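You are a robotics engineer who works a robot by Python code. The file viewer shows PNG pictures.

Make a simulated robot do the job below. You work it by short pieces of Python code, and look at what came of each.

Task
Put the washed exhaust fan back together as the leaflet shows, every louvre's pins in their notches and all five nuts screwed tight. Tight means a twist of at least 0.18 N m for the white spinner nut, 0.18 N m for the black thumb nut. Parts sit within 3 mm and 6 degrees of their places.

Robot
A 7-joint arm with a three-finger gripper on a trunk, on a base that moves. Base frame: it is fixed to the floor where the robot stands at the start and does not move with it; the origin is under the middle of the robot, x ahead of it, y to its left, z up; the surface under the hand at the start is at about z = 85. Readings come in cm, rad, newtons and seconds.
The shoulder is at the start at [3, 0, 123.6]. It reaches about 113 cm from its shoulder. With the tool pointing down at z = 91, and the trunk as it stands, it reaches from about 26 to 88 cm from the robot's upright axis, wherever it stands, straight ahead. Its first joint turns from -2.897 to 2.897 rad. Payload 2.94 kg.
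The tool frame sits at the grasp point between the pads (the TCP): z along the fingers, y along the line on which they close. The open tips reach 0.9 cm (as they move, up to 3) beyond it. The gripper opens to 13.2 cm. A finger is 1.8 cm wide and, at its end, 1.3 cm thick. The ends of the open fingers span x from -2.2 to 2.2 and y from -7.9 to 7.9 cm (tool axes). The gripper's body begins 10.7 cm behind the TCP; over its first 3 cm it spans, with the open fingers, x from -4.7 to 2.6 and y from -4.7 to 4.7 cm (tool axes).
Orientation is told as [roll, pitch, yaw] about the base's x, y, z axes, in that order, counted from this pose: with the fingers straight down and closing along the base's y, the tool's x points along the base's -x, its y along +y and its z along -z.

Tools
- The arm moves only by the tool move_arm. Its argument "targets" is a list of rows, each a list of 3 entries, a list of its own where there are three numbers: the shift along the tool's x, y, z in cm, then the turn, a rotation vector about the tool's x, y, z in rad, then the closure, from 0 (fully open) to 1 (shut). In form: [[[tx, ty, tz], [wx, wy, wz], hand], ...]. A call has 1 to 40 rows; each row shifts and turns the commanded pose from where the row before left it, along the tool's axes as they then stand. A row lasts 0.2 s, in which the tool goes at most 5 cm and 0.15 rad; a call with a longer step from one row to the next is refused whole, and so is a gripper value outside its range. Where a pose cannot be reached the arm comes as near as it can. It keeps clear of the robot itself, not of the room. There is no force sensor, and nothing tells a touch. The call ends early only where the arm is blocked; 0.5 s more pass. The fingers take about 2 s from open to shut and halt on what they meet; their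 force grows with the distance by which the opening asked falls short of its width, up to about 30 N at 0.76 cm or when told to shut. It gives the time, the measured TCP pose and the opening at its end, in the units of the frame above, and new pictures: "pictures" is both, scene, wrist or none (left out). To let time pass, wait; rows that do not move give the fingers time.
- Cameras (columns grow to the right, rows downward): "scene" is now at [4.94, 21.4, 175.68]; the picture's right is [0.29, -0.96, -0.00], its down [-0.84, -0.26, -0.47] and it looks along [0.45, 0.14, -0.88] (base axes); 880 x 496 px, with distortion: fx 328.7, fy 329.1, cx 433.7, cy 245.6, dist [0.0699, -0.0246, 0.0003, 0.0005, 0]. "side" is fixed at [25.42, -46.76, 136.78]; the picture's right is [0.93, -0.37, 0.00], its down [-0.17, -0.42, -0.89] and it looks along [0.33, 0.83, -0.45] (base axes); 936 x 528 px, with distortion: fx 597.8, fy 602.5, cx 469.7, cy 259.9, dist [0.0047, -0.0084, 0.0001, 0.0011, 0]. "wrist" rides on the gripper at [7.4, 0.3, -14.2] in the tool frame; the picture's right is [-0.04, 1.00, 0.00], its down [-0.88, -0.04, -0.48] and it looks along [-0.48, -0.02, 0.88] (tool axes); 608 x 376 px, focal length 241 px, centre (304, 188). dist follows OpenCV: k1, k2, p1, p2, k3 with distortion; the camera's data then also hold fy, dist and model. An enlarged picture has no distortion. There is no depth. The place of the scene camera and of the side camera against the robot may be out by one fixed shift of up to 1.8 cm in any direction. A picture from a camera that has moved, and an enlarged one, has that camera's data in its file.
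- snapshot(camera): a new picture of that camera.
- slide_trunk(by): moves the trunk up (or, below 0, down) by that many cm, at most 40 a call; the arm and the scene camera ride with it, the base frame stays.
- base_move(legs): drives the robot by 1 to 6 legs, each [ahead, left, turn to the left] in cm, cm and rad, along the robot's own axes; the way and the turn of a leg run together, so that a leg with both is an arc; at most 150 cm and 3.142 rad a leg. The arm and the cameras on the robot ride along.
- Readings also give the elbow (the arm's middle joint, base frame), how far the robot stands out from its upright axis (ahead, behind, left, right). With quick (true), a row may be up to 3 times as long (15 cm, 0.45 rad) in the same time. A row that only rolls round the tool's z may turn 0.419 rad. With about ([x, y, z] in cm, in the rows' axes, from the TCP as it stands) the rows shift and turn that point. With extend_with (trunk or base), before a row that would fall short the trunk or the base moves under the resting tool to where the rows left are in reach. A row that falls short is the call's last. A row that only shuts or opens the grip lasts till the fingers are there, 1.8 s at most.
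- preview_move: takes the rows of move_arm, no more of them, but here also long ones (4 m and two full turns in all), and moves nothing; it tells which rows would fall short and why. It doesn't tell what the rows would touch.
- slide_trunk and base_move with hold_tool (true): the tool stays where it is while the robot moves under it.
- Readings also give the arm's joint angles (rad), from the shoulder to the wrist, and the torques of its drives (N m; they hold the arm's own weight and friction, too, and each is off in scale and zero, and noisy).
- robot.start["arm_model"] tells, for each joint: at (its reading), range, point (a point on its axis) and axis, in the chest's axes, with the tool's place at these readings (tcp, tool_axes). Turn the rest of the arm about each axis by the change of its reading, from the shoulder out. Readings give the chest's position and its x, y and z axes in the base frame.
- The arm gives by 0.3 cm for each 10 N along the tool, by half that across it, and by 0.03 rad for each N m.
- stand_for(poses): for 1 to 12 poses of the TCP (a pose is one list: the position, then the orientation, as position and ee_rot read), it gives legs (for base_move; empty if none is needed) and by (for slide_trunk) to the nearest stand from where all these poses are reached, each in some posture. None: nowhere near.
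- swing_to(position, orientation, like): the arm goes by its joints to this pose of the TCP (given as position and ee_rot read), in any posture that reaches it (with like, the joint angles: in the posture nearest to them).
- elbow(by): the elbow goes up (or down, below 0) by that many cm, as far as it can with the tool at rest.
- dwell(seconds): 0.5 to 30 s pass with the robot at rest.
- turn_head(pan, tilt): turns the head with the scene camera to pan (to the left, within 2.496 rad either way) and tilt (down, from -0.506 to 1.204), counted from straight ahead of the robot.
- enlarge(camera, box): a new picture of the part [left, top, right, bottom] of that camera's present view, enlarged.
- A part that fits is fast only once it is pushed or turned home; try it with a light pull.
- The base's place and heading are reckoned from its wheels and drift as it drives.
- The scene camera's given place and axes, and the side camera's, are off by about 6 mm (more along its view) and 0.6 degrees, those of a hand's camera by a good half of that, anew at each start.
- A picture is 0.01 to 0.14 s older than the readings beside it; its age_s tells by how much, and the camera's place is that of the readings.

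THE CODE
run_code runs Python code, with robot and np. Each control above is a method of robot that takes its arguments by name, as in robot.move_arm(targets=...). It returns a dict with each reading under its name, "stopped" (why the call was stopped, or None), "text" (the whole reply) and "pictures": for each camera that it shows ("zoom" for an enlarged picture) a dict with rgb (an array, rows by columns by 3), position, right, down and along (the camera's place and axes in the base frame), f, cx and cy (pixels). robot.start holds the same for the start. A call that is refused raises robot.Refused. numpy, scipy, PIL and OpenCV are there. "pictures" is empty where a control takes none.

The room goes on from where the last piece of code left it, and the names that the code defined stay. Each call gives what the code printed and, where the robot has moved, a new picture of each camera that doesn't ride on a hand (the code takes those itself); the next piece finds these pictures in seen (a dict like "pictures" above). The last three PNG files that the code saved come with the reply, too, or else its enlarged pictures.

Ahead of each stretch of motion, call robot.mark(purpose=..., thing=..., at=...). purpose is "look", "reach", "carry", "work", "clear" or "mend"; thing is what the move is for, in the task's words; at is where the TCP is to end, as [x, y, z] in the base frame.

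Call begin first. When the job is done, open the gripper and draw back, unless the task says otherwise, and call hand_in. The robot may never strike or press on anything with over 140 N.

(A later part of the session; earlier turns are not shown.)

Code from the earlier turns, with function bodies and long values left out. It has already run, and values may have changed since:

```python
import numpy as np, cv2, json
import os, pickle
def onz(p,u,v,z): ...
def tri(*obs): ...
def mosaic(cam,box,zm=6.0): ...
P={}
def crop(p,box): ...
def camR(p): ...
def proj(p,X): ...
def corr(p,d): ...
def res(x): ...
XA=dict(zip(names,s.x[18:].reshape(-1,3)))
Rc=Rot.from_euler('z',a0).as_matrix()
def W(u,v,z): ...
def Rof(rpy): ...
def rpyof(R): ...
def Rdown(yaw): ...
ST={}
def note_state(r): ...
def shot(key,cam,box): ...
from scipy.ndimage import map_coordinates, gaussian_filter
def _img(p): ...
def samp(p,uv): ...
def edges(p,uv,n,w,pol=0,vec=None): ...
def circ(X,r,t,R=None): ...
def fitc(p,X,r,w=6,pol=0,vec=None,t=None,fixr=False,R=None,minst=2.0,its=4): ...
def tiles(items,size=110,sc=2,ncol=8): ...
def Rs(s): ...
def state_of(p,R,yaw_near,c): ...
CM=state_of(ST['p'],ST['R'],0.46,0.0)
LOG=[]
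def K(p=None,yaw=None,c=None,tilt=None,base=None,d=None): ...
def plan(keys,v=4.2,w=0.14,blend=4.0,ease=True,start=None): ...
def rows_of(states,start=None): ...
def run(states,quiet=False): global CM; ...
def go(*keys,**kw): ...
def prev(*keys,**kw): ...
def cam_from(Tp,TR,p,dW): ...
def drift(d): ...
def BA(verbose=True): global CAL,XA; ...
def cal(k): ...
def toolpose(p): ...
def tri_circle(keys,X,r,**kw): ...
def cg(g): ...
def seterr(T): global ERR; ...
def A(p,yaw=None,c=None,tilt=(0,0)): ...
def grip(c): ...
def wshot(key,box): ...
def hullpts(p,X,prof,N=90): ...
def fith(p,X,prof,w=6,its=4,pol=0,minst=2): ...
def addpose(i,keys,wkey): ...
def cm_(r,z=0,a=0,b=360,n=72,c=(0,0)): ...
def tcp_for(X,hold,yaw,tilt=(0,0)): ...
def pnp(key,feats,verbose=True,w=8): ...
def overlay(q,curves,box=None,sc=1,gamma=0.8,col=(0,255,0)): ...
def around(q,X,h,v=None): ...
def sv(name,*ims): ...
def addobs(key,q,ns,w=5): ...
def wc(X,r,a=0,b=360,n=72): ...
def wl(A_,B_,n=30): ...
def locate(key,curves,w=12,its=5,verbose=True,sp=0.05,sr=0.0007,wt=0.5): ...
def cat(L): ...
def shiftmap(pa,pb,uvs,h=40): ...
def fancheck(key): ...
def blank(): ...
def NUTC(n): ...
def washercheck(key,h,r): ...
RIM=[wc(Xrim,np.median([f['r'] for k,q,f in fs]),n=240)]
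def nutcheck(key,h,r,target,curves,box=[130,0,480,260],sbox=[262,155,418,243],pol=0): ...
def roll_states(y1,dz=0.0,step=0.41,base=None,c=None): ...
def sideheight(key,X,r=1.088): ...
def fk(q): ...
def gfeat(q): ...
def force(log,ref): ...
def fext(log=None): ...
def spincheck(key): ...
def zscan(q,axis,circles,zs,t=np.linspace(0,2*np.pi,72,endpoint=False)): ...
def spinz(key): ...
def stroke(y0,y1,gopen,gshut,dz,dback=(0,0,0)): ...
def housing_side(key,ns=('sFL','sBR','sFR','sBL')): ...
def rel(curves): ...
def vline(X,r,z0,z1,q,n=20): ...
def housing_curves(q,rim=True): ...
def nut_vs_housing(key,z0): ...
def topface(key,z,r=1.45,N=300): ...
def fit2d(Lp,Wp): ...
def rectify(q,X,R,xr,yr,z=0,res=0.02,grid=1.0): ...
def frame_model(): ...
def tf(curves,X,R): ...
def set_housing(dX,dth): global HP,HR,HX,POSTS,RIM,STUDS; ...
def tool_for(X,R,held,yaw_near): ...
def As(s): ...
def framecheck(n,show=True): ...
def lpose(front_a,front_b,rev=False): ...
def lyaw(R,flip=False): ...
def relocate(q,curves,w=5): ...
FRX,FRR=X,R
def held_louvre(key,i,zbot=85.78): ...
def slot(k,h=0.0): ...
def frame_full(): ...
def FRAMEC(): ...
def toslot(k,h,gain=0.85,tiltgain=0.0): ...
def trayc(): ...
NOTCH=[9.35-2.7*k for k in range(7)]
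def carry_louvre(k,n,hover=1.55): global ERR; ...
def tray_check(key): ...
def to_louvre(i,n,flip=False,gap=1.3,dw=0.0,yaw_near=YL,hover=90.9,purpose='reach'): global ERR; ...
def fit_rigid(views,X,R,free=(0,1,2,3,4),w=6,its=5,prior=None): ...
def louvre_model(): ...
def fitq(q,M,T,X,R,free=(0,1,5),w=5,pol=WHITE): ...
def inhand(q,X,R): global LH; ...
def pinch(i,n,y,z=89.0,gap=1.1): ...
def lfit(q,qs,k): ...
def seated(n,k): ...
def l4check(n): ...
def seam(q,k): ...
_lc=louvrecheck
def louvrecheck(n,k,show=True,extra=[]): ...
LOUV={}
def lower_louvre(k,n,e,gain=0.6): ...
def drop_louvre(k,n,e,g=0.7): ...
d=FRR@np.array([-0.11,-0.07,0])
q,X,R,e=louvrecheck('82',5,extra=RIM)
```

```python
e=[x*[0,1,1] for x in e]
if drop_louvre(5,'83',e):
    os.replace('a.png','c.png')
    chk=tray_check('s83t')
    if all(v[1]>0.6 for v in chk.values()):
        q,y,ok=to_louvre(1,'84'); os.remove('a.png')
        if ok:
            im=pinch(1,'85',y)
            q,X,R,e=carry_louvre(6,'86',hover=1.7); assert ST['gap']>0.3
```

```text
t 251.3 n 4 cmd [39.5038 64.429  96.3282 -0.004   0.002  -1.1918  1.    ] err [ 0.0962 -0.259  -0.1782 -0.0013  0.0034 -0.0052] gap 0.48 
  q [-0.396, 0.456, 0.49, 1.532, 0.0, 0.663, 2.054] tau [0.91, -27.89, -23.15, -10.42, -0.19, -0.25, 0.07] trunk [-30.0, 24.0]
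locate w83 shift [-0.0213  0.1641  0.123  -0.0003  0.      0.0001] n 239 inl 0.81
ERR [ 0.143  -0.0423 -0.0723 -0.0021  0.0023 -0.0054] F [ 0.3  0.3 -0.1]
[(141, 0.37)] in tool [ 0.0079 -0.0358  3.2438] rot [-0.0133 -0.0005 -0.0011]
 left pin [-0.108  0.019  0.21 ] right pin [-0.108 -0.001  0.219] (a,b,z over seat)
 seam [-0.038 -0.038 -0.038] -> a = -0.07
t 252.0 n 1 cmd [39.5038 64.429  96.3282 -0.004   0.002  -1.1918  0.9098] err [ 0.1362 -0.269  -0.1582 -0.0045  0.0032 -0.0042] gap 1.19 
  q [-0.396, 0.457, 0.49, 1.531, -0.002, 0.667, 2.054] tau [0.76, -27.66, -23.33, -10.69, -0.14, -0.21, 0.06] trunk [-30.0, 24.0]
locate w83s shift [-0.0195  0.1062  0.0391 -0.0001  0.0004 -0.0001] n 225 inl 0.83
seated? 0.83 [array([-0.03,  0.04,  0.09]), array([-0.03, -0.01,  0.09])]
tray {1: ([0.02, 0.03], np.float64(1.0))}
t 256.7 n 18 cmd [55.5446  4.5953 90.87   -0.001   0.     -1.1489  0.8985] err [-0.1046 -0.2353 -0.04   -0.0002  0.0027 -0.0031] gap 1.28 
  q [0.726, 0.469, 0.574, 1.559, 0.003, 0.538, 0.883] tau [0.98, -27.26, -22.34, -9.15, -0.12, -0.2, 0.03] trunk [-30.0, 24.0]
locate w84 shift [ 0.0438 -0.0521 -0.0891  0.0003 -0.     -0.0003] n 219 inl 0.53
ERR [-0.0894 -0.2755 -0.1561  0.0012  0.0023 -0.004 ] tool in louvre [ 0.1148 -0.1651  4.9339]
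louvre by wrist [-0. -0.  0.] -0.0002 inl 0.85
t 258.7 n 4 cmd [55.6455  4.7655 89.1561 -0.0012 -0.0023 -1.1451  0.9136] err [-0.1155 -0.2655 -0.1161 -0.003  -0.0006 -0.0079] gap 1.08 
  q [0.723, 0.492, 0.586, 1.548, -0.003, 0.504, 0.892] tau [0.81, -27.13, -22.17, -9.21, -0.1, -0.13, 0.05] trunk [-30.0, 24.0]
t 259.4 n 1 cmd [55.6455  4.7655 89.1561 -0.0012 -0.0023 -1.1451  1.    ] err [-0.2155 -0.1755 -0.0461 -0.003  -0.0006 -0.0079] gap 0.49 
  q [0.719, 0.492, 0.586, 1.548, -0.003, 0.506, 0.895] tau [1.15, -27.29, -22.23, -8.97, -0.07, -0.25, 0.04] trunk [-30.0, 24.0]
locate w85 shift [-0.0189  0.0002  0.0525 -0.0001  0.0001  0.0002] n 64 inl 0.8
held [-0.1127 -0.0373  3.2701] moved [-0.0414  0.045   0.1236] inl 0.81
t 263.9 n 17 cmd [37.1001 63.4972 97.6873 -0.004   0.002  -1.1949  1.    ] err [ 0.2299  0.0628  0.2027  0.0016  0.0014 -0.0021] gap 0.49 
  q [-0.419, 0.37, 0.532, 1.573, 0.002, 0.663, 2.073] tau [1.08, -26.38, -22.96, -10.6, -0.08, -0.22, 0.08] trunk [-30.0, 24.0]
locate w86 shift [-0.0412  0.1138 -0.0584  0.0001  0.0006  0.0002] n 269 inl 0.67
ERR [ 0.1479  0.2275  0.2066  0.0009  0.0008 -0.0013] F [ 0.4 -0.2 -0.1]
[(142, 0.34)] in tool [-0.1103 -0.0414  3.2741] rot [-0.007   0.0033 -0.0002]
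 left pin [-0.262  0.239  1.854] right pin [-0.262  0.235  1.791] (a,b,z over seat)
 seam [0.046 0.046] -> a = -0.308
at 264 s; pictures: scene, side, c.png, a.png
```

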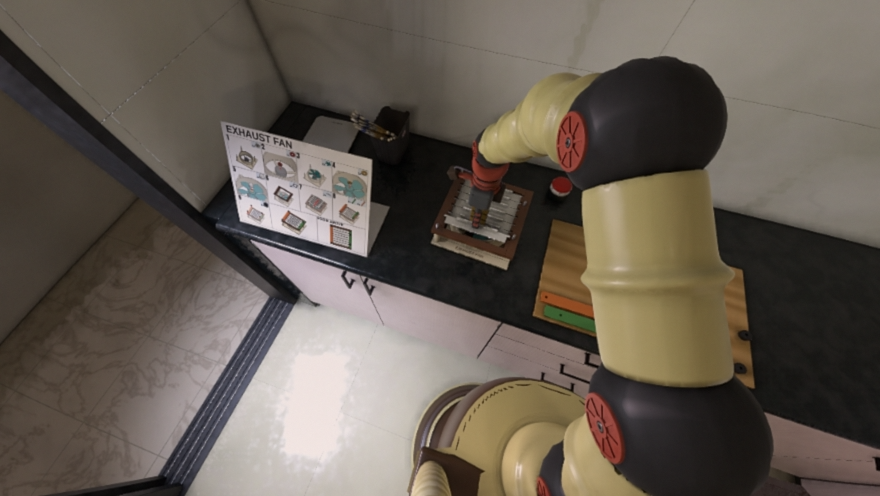

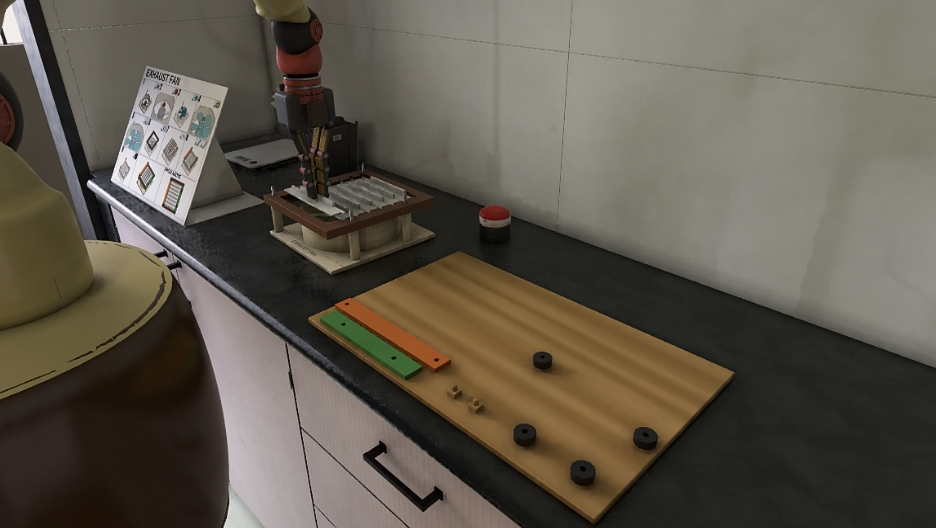

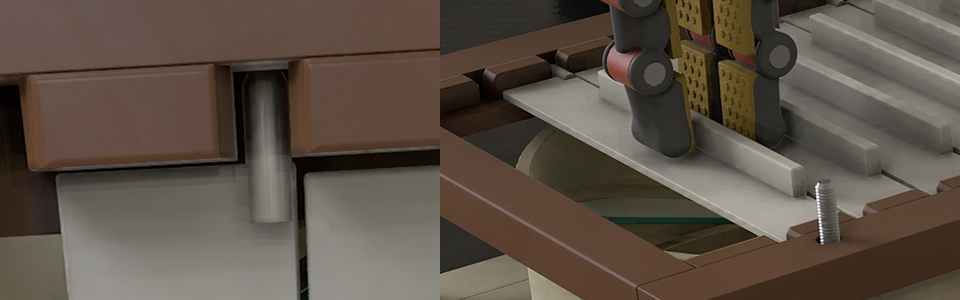

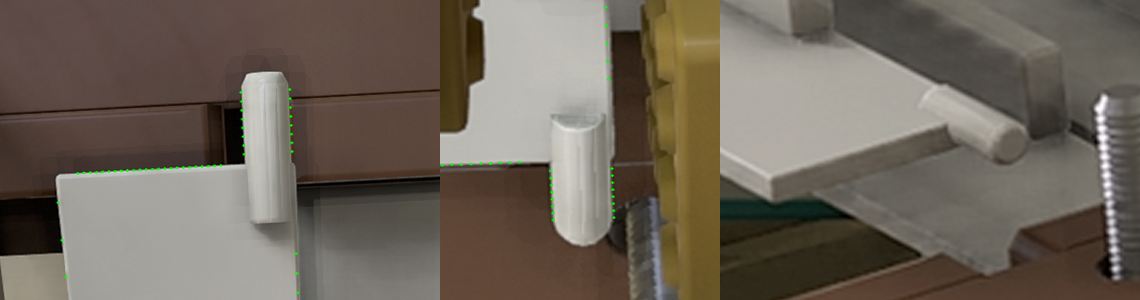

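```python
import inspect
print(CM, e)
q,X,R,e=lower_louvre(6,'87',e)
print(e, fext())
```

```text
[37.1001 63.4972 97.6873 -0.004   0.002  -1.1949  1.    ] [array([-0.3083,  0.2388,  1.8539]), array([-0.3084,  0.235 ,  1.7912])]
t 264.7 n 2 cmd [37.0358 63.2729 96.9447 -0.004   0.002  -1.1947  1.    ] err [ 0.1642 -0.0029  0.0253  0.0016  0.0014 -0.0023] gap 0.49 
  q [-0.417, 0.377, 0.543, 1.576, 0.002, 0.646, 2.072] tau [1.2, -26.17, -22.77, -10.61, -0.1, -0.25, 0.02] trunk [-30.0, 24.0]
locate w87 shift [-0.0459  0.099   0.0519 -0.0001  0.0004  0.0002] n 264 inl 0.68
ERR [ 0.1649  0.0708  0.0713  0.0001  0.0013 -0.0012] F [ 0.4  0.1 -0.1]
[(144, 0.28)] in tool [-0.1099 -0.038   3.2715] rot [-0.0102  0.0033  0.0001]
 left pin [0.076 0.053 0.978] right pin [0.076 0.055 0.916] (a,b,z over seat)
 seam [0.05 0.05] -> a = 0.026
[array([0.026 , 0.0532, 0.9783]), array([0.0259, 0.0549, 0.9164])] (array([ 0.4448,  0.1126, -0.1022]), np.float64(-0.04756969642849816))
at 265 s; pictures: scene, side, a.png
```

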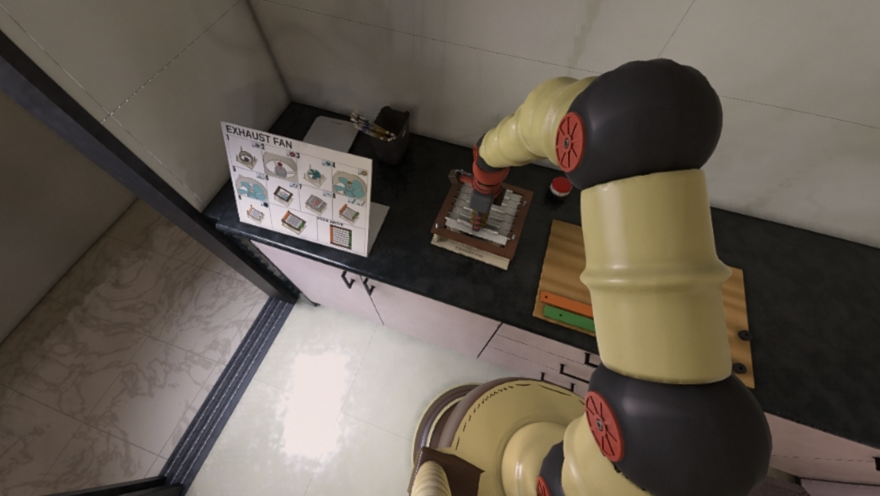

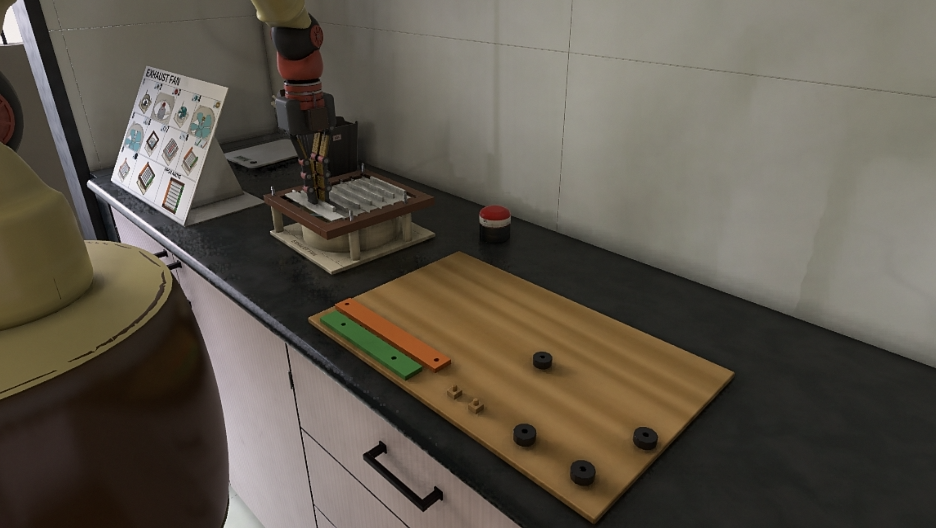

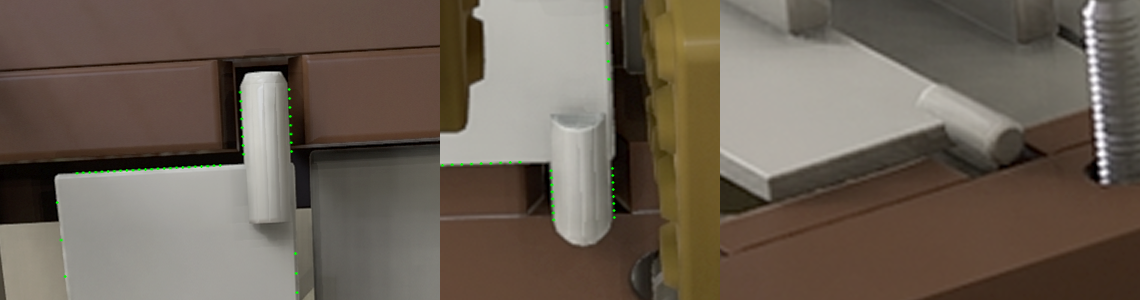

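```python
ok=drop_louvre(6,'88',e); print(ok, fext())
```

```text
t 266.0 n 4 cmd [36.994  63.2759 96.2173 -0.004   0.002  -1.1948  1.    ] err [ 0.146  -0.0959 -0.0973  0.0009  0.0032 -0.0022] gap 0.49 
  q [-0.417, 0.41, 0.503, 1.604, 0.002, 0.623, 2.072] tau [1.56, -26.14, -22.51, -10.39, -0.17, 0.0, 0.03] trunk [-30.0, 24.0]
locate w88 shift [ 0.0174  0.1439  0.173  -0.0002  0.      0.0007] n 191 inl 0.81
ERR [ 0.1414  0.0639  0.0718  0.0007  0.0022 -0.0019] F [ 0.3  0.8 -0.6]
[(138, 0.43)] in tool [-0.1152 -0.0403  3.2757] rot [-0.0125  0.005  -0.0015]
 left pin [0.058 0.002 0.263] right pin [ 0.058 -0.027  0.17 ] (a,b,z over seat)
 seam [-0.018 -0.018] -> a = 0.076
t 266.9 n 1 cmd [36.994  63.2759 96.2173 -0.004   0.002  -1.1948  0.9098] err [ 0.126  -0.2059 -0.0273 -0.001   0.0025 -0.0022] gap 1.17 
  q [-0.417, 0.41, 0.504, 1.606, 0.002, 0.623, 2.072] tau [0.61, -25.75, -22.92, -10.48, -0.18, -0.1, 0.1] trunk [-30.0, 24.0]
locate w88s shift [ 0.0091  0.0942 -0.0746 -0.0001  0.0008  0.0007] n 157 inl 0.57
seated? 0.72 [array([-0.01, -0.01,  0.22]), array([-0.01, -0.05,  0.22])]
True (array([ 0.7757,  0.3685, -0.3887]), np.float64(0.03213727912430986))
at 267 s; pictures: scene, side, a.png
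```

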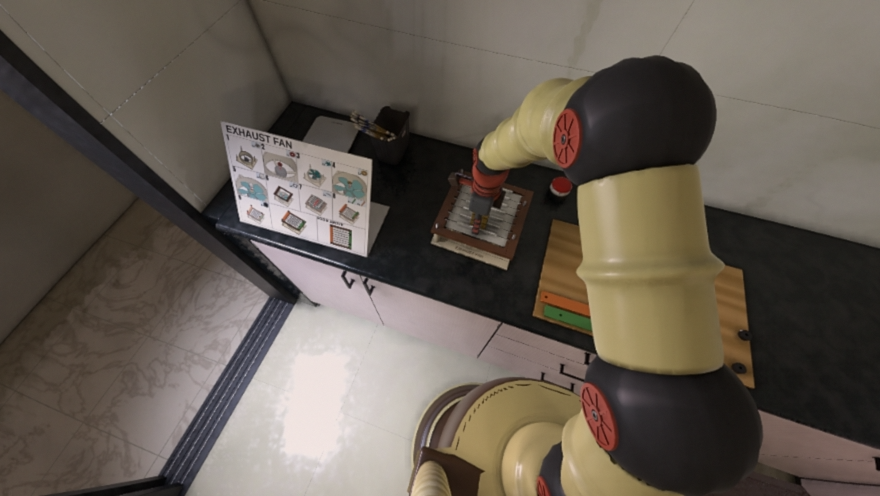

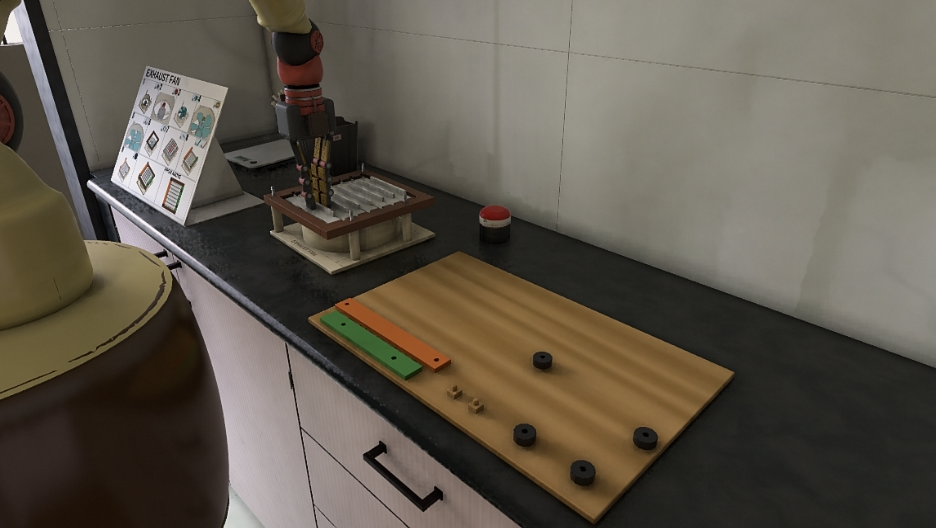

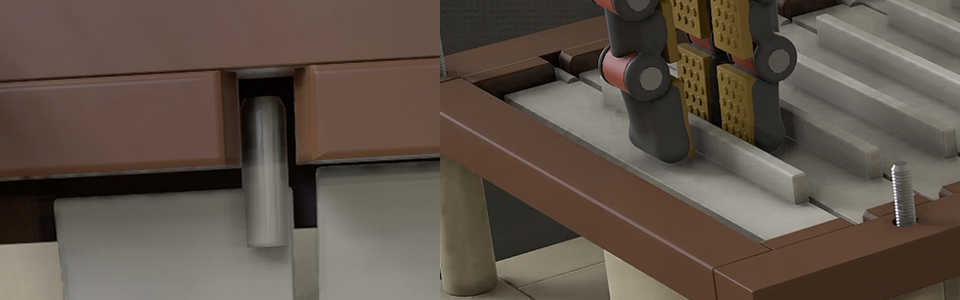

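```python
shot('s89','side',[300,285,470,385]); shot('c89','scene',[235,195,370,260]); shot('c89b','scene',[520,275,640,345])
print(P['s89']['rgb'].shape,P['c89']['rgb'].shape)
from PIL import Image
Image.fromarray(P['s89']['rgb']).save('a.png'); Image.fromarray(P['c89']['rgb']).save('b.png'); Image.fromarray(P['c89b']['rgb']).save('c.png')
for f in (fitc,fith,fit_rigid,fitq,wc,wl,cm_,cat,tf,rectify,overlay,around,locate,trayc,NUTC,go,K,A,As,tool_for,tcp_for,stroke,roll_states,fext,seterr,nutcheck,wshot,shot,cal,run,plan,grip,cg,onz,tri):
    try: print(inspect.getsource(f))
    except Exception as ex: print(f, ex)
```

```text
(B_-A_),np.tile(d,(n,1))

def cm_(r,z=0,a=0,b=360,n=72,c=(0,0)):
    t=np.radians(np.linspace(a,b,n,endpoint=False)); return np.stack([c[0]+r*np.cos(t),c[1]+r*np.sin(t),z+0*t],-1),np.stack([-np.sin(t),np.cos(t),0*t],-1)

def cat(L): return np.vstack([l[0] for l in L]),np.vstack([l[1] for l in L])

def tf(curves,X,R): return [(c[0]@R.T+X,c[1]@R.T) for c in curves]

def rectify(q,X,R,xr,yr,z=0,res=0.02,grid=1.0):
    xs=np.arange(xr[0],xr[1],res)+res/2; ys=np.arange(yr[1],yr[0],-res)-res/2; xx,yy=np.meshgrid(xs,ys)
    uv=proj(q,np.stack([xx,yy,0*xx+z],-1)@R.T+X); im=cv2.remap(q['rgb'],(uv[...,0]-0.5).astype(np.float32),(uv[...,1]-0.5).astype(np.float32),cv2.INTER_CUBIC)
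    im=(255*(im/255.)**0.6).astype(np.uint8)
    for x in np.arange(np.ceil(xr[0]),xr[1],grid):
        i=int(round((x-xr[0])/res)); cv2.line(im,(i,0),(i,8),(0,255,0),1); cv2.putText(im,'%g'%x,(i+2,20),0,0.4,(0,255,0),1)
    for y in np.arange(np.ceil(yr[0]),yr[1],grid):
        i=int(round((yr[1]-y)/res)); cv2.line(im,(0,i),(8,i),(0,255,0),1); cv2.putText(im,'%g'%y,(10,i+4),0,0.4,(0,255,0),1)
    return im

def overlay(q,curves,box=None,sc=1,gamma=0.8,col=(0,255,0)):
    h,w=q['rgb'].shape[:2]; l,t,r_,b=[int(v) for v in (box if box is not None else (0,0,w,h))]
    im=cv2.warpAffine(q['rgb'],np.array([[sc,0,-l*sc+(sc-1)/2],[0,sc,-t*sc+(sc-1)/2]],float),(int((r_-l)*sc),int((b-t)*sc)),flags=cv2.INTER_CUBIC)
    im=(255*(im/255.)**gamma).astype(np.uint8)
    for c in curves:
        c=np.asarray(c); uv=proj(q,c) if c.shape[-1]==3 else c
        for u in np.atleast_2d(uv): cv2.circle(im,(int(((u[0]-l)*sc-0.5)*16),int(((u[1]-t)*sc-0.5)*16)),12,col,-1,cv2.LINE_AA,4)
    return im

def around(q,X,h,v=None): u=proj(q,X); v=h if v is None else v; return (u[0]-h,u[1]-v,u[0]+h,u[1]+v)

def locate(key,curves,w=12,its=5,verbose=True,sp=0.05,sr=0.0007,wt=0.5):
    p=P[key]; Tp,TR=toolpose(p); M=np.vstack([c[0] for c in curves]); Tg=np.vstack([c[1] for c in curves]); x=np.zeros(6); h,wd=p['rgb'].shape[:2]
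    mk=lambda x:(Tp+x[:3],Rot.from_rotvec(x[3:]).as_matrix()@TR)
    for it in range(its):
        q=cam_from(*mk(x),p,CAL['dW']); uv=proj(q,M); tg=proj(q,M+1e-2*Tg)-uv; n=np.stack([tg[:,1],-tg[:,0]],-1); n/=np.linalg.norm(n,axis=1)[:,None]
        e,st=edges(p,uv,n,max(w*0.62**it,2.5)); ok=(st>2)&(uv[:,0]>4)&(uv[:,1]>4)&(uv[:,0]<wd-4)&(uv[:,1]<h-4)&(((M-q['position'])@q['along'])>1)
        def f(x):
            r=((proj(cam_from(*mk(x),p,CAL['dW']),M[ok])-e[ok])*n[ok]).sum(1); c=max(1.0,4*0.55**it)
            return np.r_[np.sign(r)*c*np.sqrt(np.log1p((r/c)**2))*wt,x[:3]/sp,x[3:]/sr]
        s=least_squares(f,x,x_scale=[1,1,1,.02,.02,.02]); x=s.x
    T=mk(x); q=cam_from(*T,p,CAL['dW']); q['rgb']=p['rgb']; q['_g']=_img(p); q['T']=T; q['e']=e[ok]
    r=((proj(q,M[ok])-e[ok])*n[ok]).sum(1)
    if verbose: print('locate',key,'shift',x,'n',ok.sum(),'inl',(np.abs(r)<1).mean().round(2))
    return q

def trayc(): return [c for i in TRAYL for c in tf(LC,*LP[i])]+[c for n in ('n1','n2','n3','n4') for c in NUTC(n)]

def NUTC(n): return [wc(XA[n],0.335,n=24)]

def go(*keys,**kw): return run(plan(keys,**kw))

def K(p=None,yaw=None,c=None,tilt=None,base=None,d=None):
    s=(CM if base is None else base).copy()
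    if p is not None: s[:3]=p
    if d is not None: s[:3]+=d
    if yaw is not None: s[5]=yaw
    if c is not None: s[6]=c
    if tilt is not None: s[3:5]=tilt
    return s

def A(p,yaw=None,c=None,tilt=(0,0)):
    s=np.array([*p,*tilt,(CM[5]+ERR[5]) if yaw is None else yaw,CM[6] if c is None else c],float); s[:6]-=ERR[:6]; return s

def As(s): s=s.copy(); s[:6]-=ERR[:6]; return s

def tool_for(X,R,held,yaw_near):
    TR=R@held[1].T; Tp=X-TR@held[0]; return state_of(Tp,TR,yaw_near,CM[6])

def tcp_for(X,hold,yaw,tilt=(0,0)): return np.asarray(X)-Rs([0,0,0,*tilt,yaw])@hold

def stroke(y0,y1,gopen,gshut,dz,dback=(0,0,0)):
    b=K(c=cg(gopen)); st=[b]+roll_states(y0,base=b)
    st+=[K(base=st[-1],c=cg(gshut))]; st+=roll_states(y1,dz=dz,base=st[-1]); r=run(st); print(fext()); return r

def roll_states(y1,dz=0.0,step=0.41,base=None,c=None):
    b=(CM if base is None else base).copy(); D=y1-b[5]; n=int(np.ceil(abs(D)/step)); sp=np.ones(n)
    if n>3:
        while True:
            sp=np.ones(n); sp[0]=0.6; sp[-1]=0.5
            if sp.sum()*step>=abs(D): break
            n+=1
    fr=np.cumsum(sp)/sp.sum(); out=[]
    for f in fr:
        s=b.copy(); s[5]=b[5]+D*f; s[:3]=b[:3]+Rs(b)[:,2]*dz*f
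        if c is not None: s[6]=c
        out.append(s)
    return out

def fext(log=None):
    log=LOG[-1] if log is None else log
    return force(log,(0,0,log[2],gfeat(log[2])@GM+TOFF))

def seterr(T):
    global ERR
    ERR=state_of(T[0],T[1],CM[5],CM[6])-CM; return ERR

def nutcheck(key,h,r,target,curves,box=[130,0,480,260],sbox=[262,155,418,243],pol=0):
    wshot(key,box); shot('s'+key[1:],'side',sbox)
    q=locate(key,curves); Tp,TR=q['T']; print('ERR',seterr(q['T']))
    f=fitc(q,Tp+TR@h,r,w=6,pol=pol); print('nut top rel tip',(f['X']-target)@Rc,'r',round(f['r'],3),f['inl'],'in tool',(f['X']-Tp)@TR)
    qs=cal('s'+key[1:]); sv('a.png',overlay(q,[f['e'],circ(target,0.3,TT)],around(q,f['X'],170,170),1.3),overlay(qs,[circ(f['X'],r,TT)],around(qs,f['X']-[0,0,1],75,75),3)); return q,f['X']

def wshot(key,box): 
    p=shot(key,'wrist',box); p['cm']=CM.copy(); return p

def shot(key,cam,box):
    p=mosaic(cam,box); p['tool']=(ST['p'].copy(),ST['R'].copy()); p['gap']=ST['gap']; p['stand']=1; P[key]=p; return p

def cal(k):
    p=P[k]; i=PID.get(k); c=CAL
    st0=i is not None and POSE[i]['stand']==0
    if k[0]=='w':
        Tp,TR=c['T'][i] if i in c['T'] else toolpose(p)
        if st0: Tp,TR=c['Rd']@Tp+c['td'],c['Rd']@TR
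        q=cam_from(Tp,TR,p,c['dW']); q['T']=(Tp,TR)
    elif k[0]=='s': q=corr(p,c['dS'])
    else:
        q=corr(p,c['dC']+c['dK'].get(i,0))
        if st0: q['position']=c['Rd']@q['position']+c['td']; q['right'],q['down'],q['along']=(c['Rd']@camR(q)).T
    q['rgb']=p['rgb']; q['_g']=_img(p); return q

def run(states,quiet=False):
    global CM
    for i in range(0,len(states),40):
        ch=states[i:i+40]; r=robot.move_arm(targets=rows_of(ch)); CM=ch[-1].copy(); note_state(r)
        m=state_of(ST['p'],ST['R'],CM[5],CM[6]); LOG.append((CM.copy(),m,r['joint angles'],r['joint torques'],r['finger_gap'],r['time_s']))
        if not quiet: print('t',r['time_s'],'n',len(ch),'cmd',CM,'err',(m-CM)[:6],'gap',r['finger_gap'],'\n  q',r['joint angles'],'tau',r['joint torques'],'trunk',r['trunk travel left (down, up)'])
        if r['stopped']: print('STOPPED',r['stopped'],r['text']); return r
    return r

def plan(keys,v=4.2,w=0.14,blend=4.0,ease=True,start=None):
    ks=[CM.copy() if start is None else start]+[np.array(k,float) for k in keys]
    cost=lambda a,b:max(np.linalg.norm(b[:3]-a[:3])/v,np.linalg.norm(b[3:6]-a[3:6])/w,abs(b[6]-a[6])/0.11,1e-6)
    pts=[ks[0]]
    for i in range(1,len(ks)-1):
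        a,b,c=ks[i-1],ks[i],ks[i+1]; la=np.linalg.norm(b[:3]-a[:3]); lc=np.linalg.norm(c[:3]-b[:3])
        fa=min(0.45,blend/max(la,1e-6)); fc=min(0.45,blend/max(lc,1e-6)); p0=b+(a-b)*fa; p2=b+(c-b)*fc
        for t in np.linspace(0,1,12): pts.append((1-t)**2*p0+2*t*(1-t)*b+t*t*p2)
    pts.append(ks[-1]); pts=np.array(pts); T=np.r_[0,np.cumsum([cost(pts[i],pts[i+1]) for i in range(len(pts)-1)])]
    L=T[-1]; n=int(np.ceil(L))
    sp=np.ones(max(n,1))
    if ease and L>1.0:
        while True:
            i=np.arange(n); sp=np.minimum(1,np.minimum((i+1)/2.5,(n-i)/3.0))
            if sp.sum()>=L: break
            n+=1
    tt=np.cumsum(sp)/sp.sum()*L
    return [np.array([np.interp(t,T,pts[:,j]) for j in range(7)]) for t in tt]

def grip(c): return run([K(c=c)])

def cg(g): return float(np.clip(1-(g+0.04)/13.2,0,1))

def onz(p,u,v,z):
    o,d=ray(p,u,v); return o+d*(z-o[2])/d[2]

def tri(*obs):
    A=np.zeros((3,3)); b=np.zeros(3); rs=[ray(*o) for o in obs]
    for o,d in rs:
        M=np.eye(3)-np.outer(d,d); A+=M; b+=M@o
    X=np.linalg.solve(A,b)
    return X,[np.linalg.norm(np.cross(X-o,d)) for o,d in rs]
at 267 s; pictures: a.png, b.png, c.png
```

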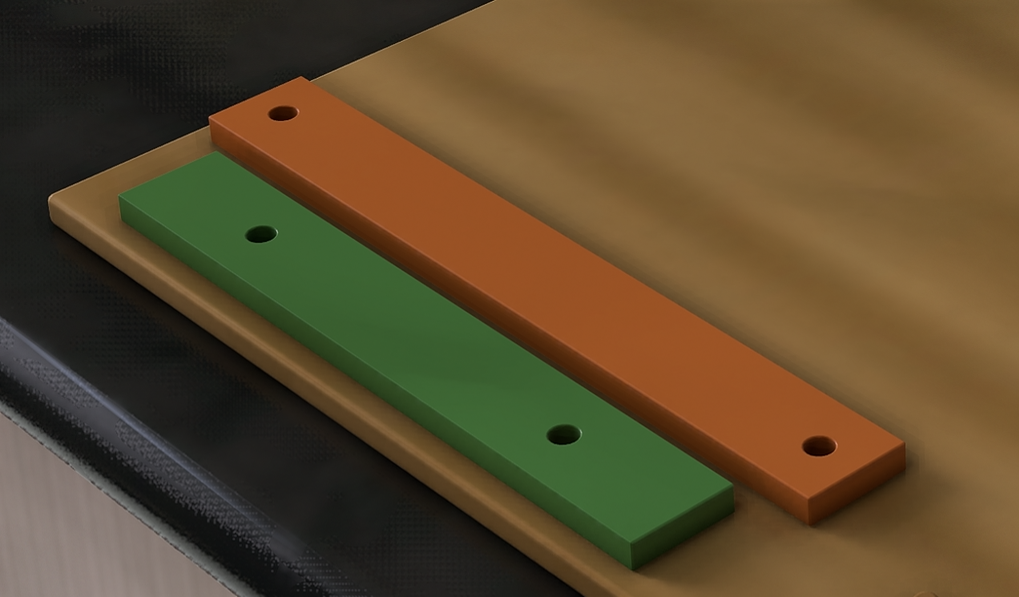

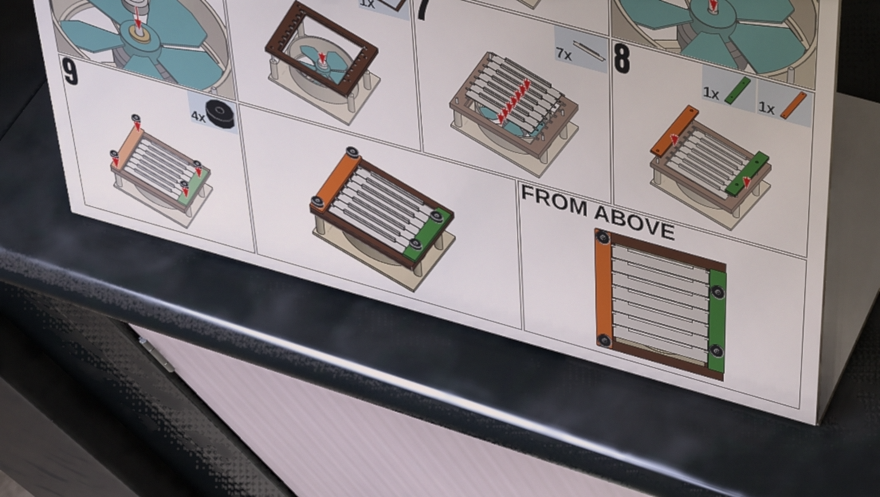

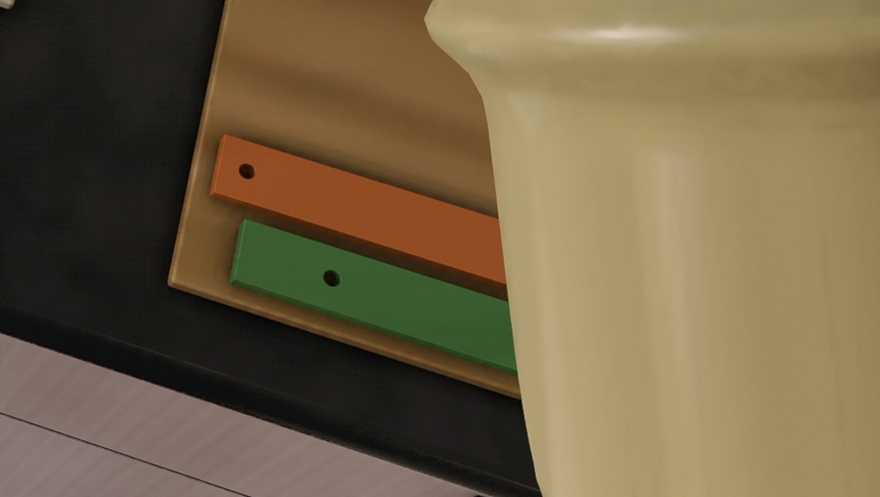

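```python
import cv2
qs=cal('s89'); qc=cal('c89b')
for k in ('oL','oR','gL','gR'): print(k,XA[k],XA[k]@Rc)
# local frame: x=-v (right), y=+u
RL=Rc@np.array([[0,1,0],[-1,0,0],[0,0,1.]])
X0=W(47,9,86.6)
sv('a.png',rectify(qs,X0,RL,(-13,13),(-5,5),res=0.025))
sv('b.png',rectify(qc,X0,RL,(-13,13),(-5,5),res=0.025))
```

```text
oL [37.0933 37.0876 86.5907] [48.7833 19.2769 86.5907]
oR [45.674  17.9187 86.5879] [49.0329 -1.7235 86.5879]
gL [35.4673 31.4256 86.593 ] [45.0396 14.7285 86.593 ]
gR [40.3663 20.477  86.5895] [45.1804  2.7346 86.5895]
at 267 s; pictures: a.png, b.png
```

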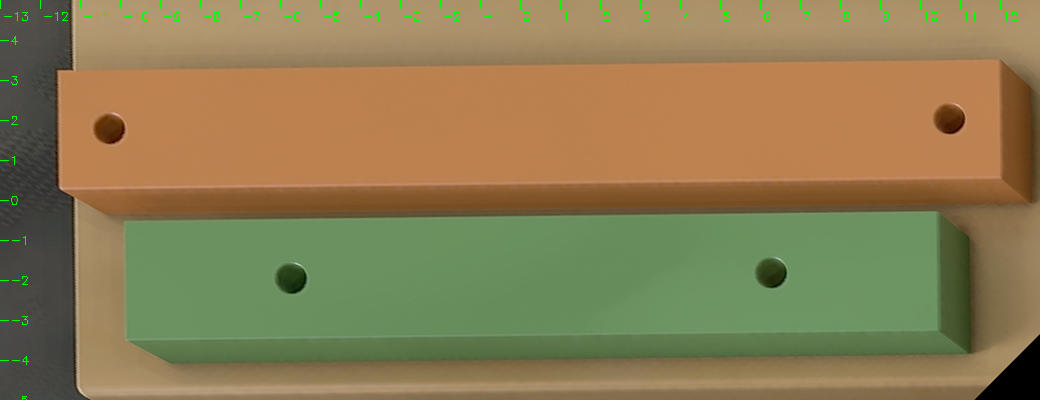

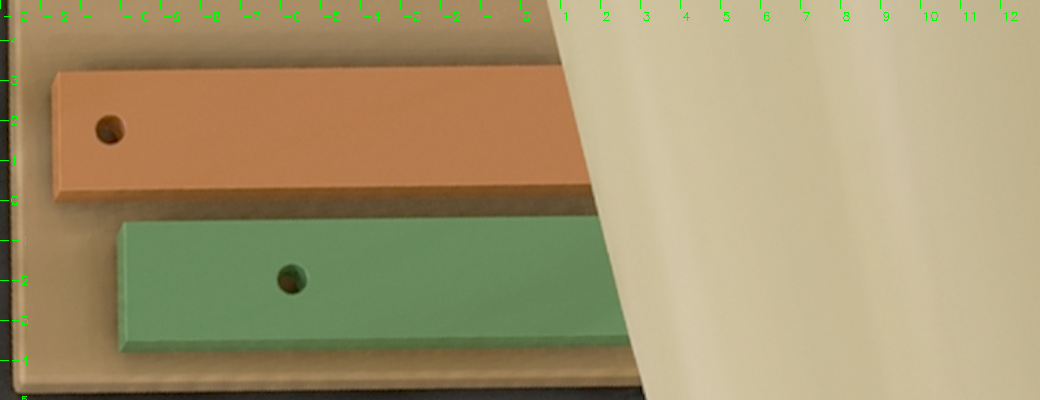

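```python
shot('s90','side',[296,175,346,215]); wshot('w90',[250,130,360,230])
sv('a.png',overlay(cal('s90'),[],None,3)); sv('b.png',overlay(cal('w90'),[],None,1.5))
print(ST['gap'],ST['p'])
```

```text
1.17 [37.12 63.07 96.19]
at 267 s; pictures: b.png
```

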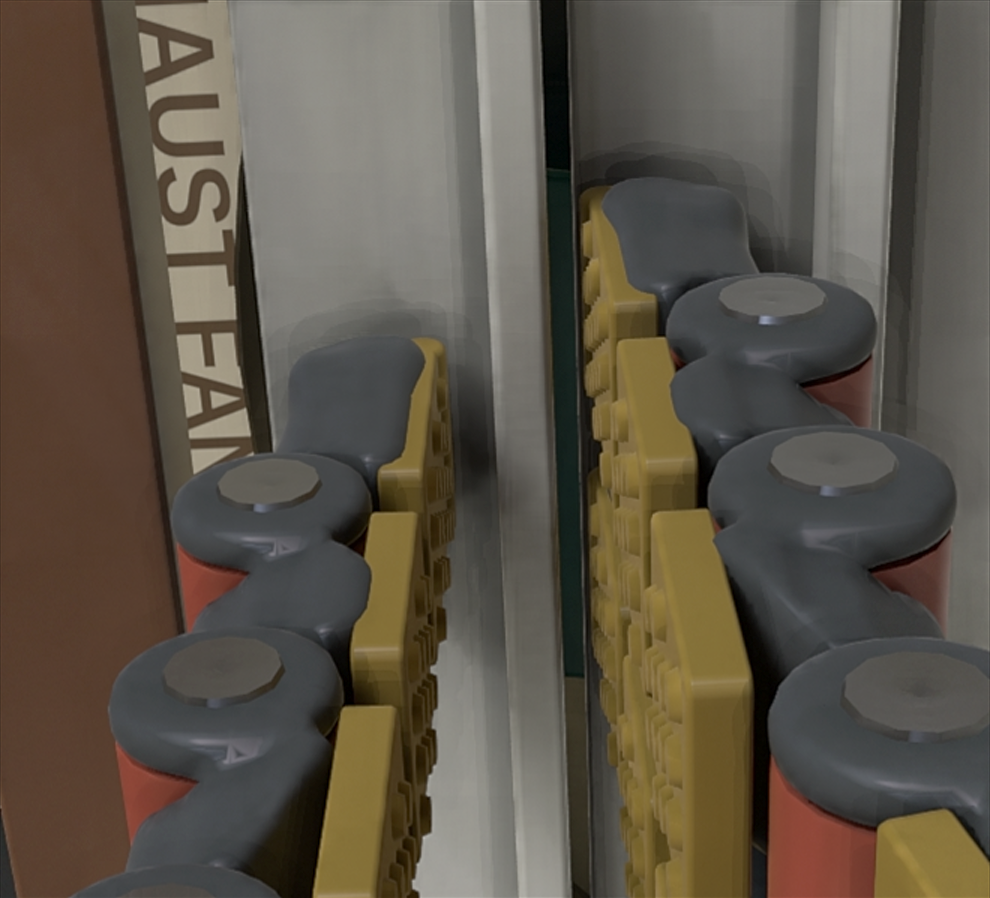

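View /tmp/a.png

```text
The path /tmp/a.png does not exist. Please provide a valid path.
```

```python
sv('c.png',overlay(cal('s90'),[],None,3.0,gamma=0.6)); 
for l in LOG[-40:]: pass
import os; print(os.getcwd())
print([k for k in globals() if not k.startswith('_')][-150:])
```

```text
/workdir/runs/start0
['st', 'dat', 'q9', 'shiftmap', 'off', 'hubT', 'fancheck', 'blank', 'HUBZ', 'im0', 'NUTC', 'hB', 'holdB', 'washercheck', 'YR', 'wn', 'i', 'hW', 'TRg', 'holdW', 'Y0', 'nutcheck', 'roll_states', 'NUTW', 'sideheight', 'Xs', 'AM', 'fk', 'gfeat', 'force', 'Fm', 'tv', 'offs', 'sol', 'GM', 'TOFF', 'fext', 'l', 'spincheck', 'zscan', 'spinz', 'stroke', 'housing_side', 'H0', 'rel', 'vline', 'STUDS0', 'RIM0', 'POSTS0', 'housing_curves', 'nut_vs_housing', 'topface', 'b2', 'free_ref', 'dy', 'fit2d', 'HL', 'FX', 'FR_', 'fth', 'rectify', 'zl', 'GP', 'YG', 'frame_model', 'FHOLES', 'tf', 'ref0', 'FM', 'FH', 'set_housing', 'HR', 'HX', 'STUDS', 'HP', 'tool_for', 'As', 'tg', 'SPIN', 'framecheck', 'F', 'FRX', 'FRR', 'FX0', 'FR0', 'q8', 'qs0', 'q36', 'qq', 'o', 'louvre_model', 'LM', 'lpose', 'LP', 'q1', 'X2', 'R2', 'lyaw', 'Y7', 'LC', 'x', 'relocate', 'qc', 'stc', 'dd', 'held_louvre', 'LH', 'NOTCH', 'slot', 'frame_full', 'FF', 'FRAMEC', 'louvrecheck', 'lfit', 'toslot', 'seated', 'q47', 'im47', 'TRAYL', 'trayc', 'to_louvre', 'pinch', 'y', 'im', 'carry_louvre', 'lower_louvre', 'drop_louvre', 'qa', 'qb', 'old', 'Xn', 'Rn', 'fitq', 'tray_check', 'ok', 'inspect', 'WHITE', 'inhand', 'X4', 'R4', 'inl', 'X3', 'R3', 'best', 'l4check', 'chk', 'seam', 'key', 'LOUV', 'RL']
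at 267 s; pictures: none, as the robot has not moved
```

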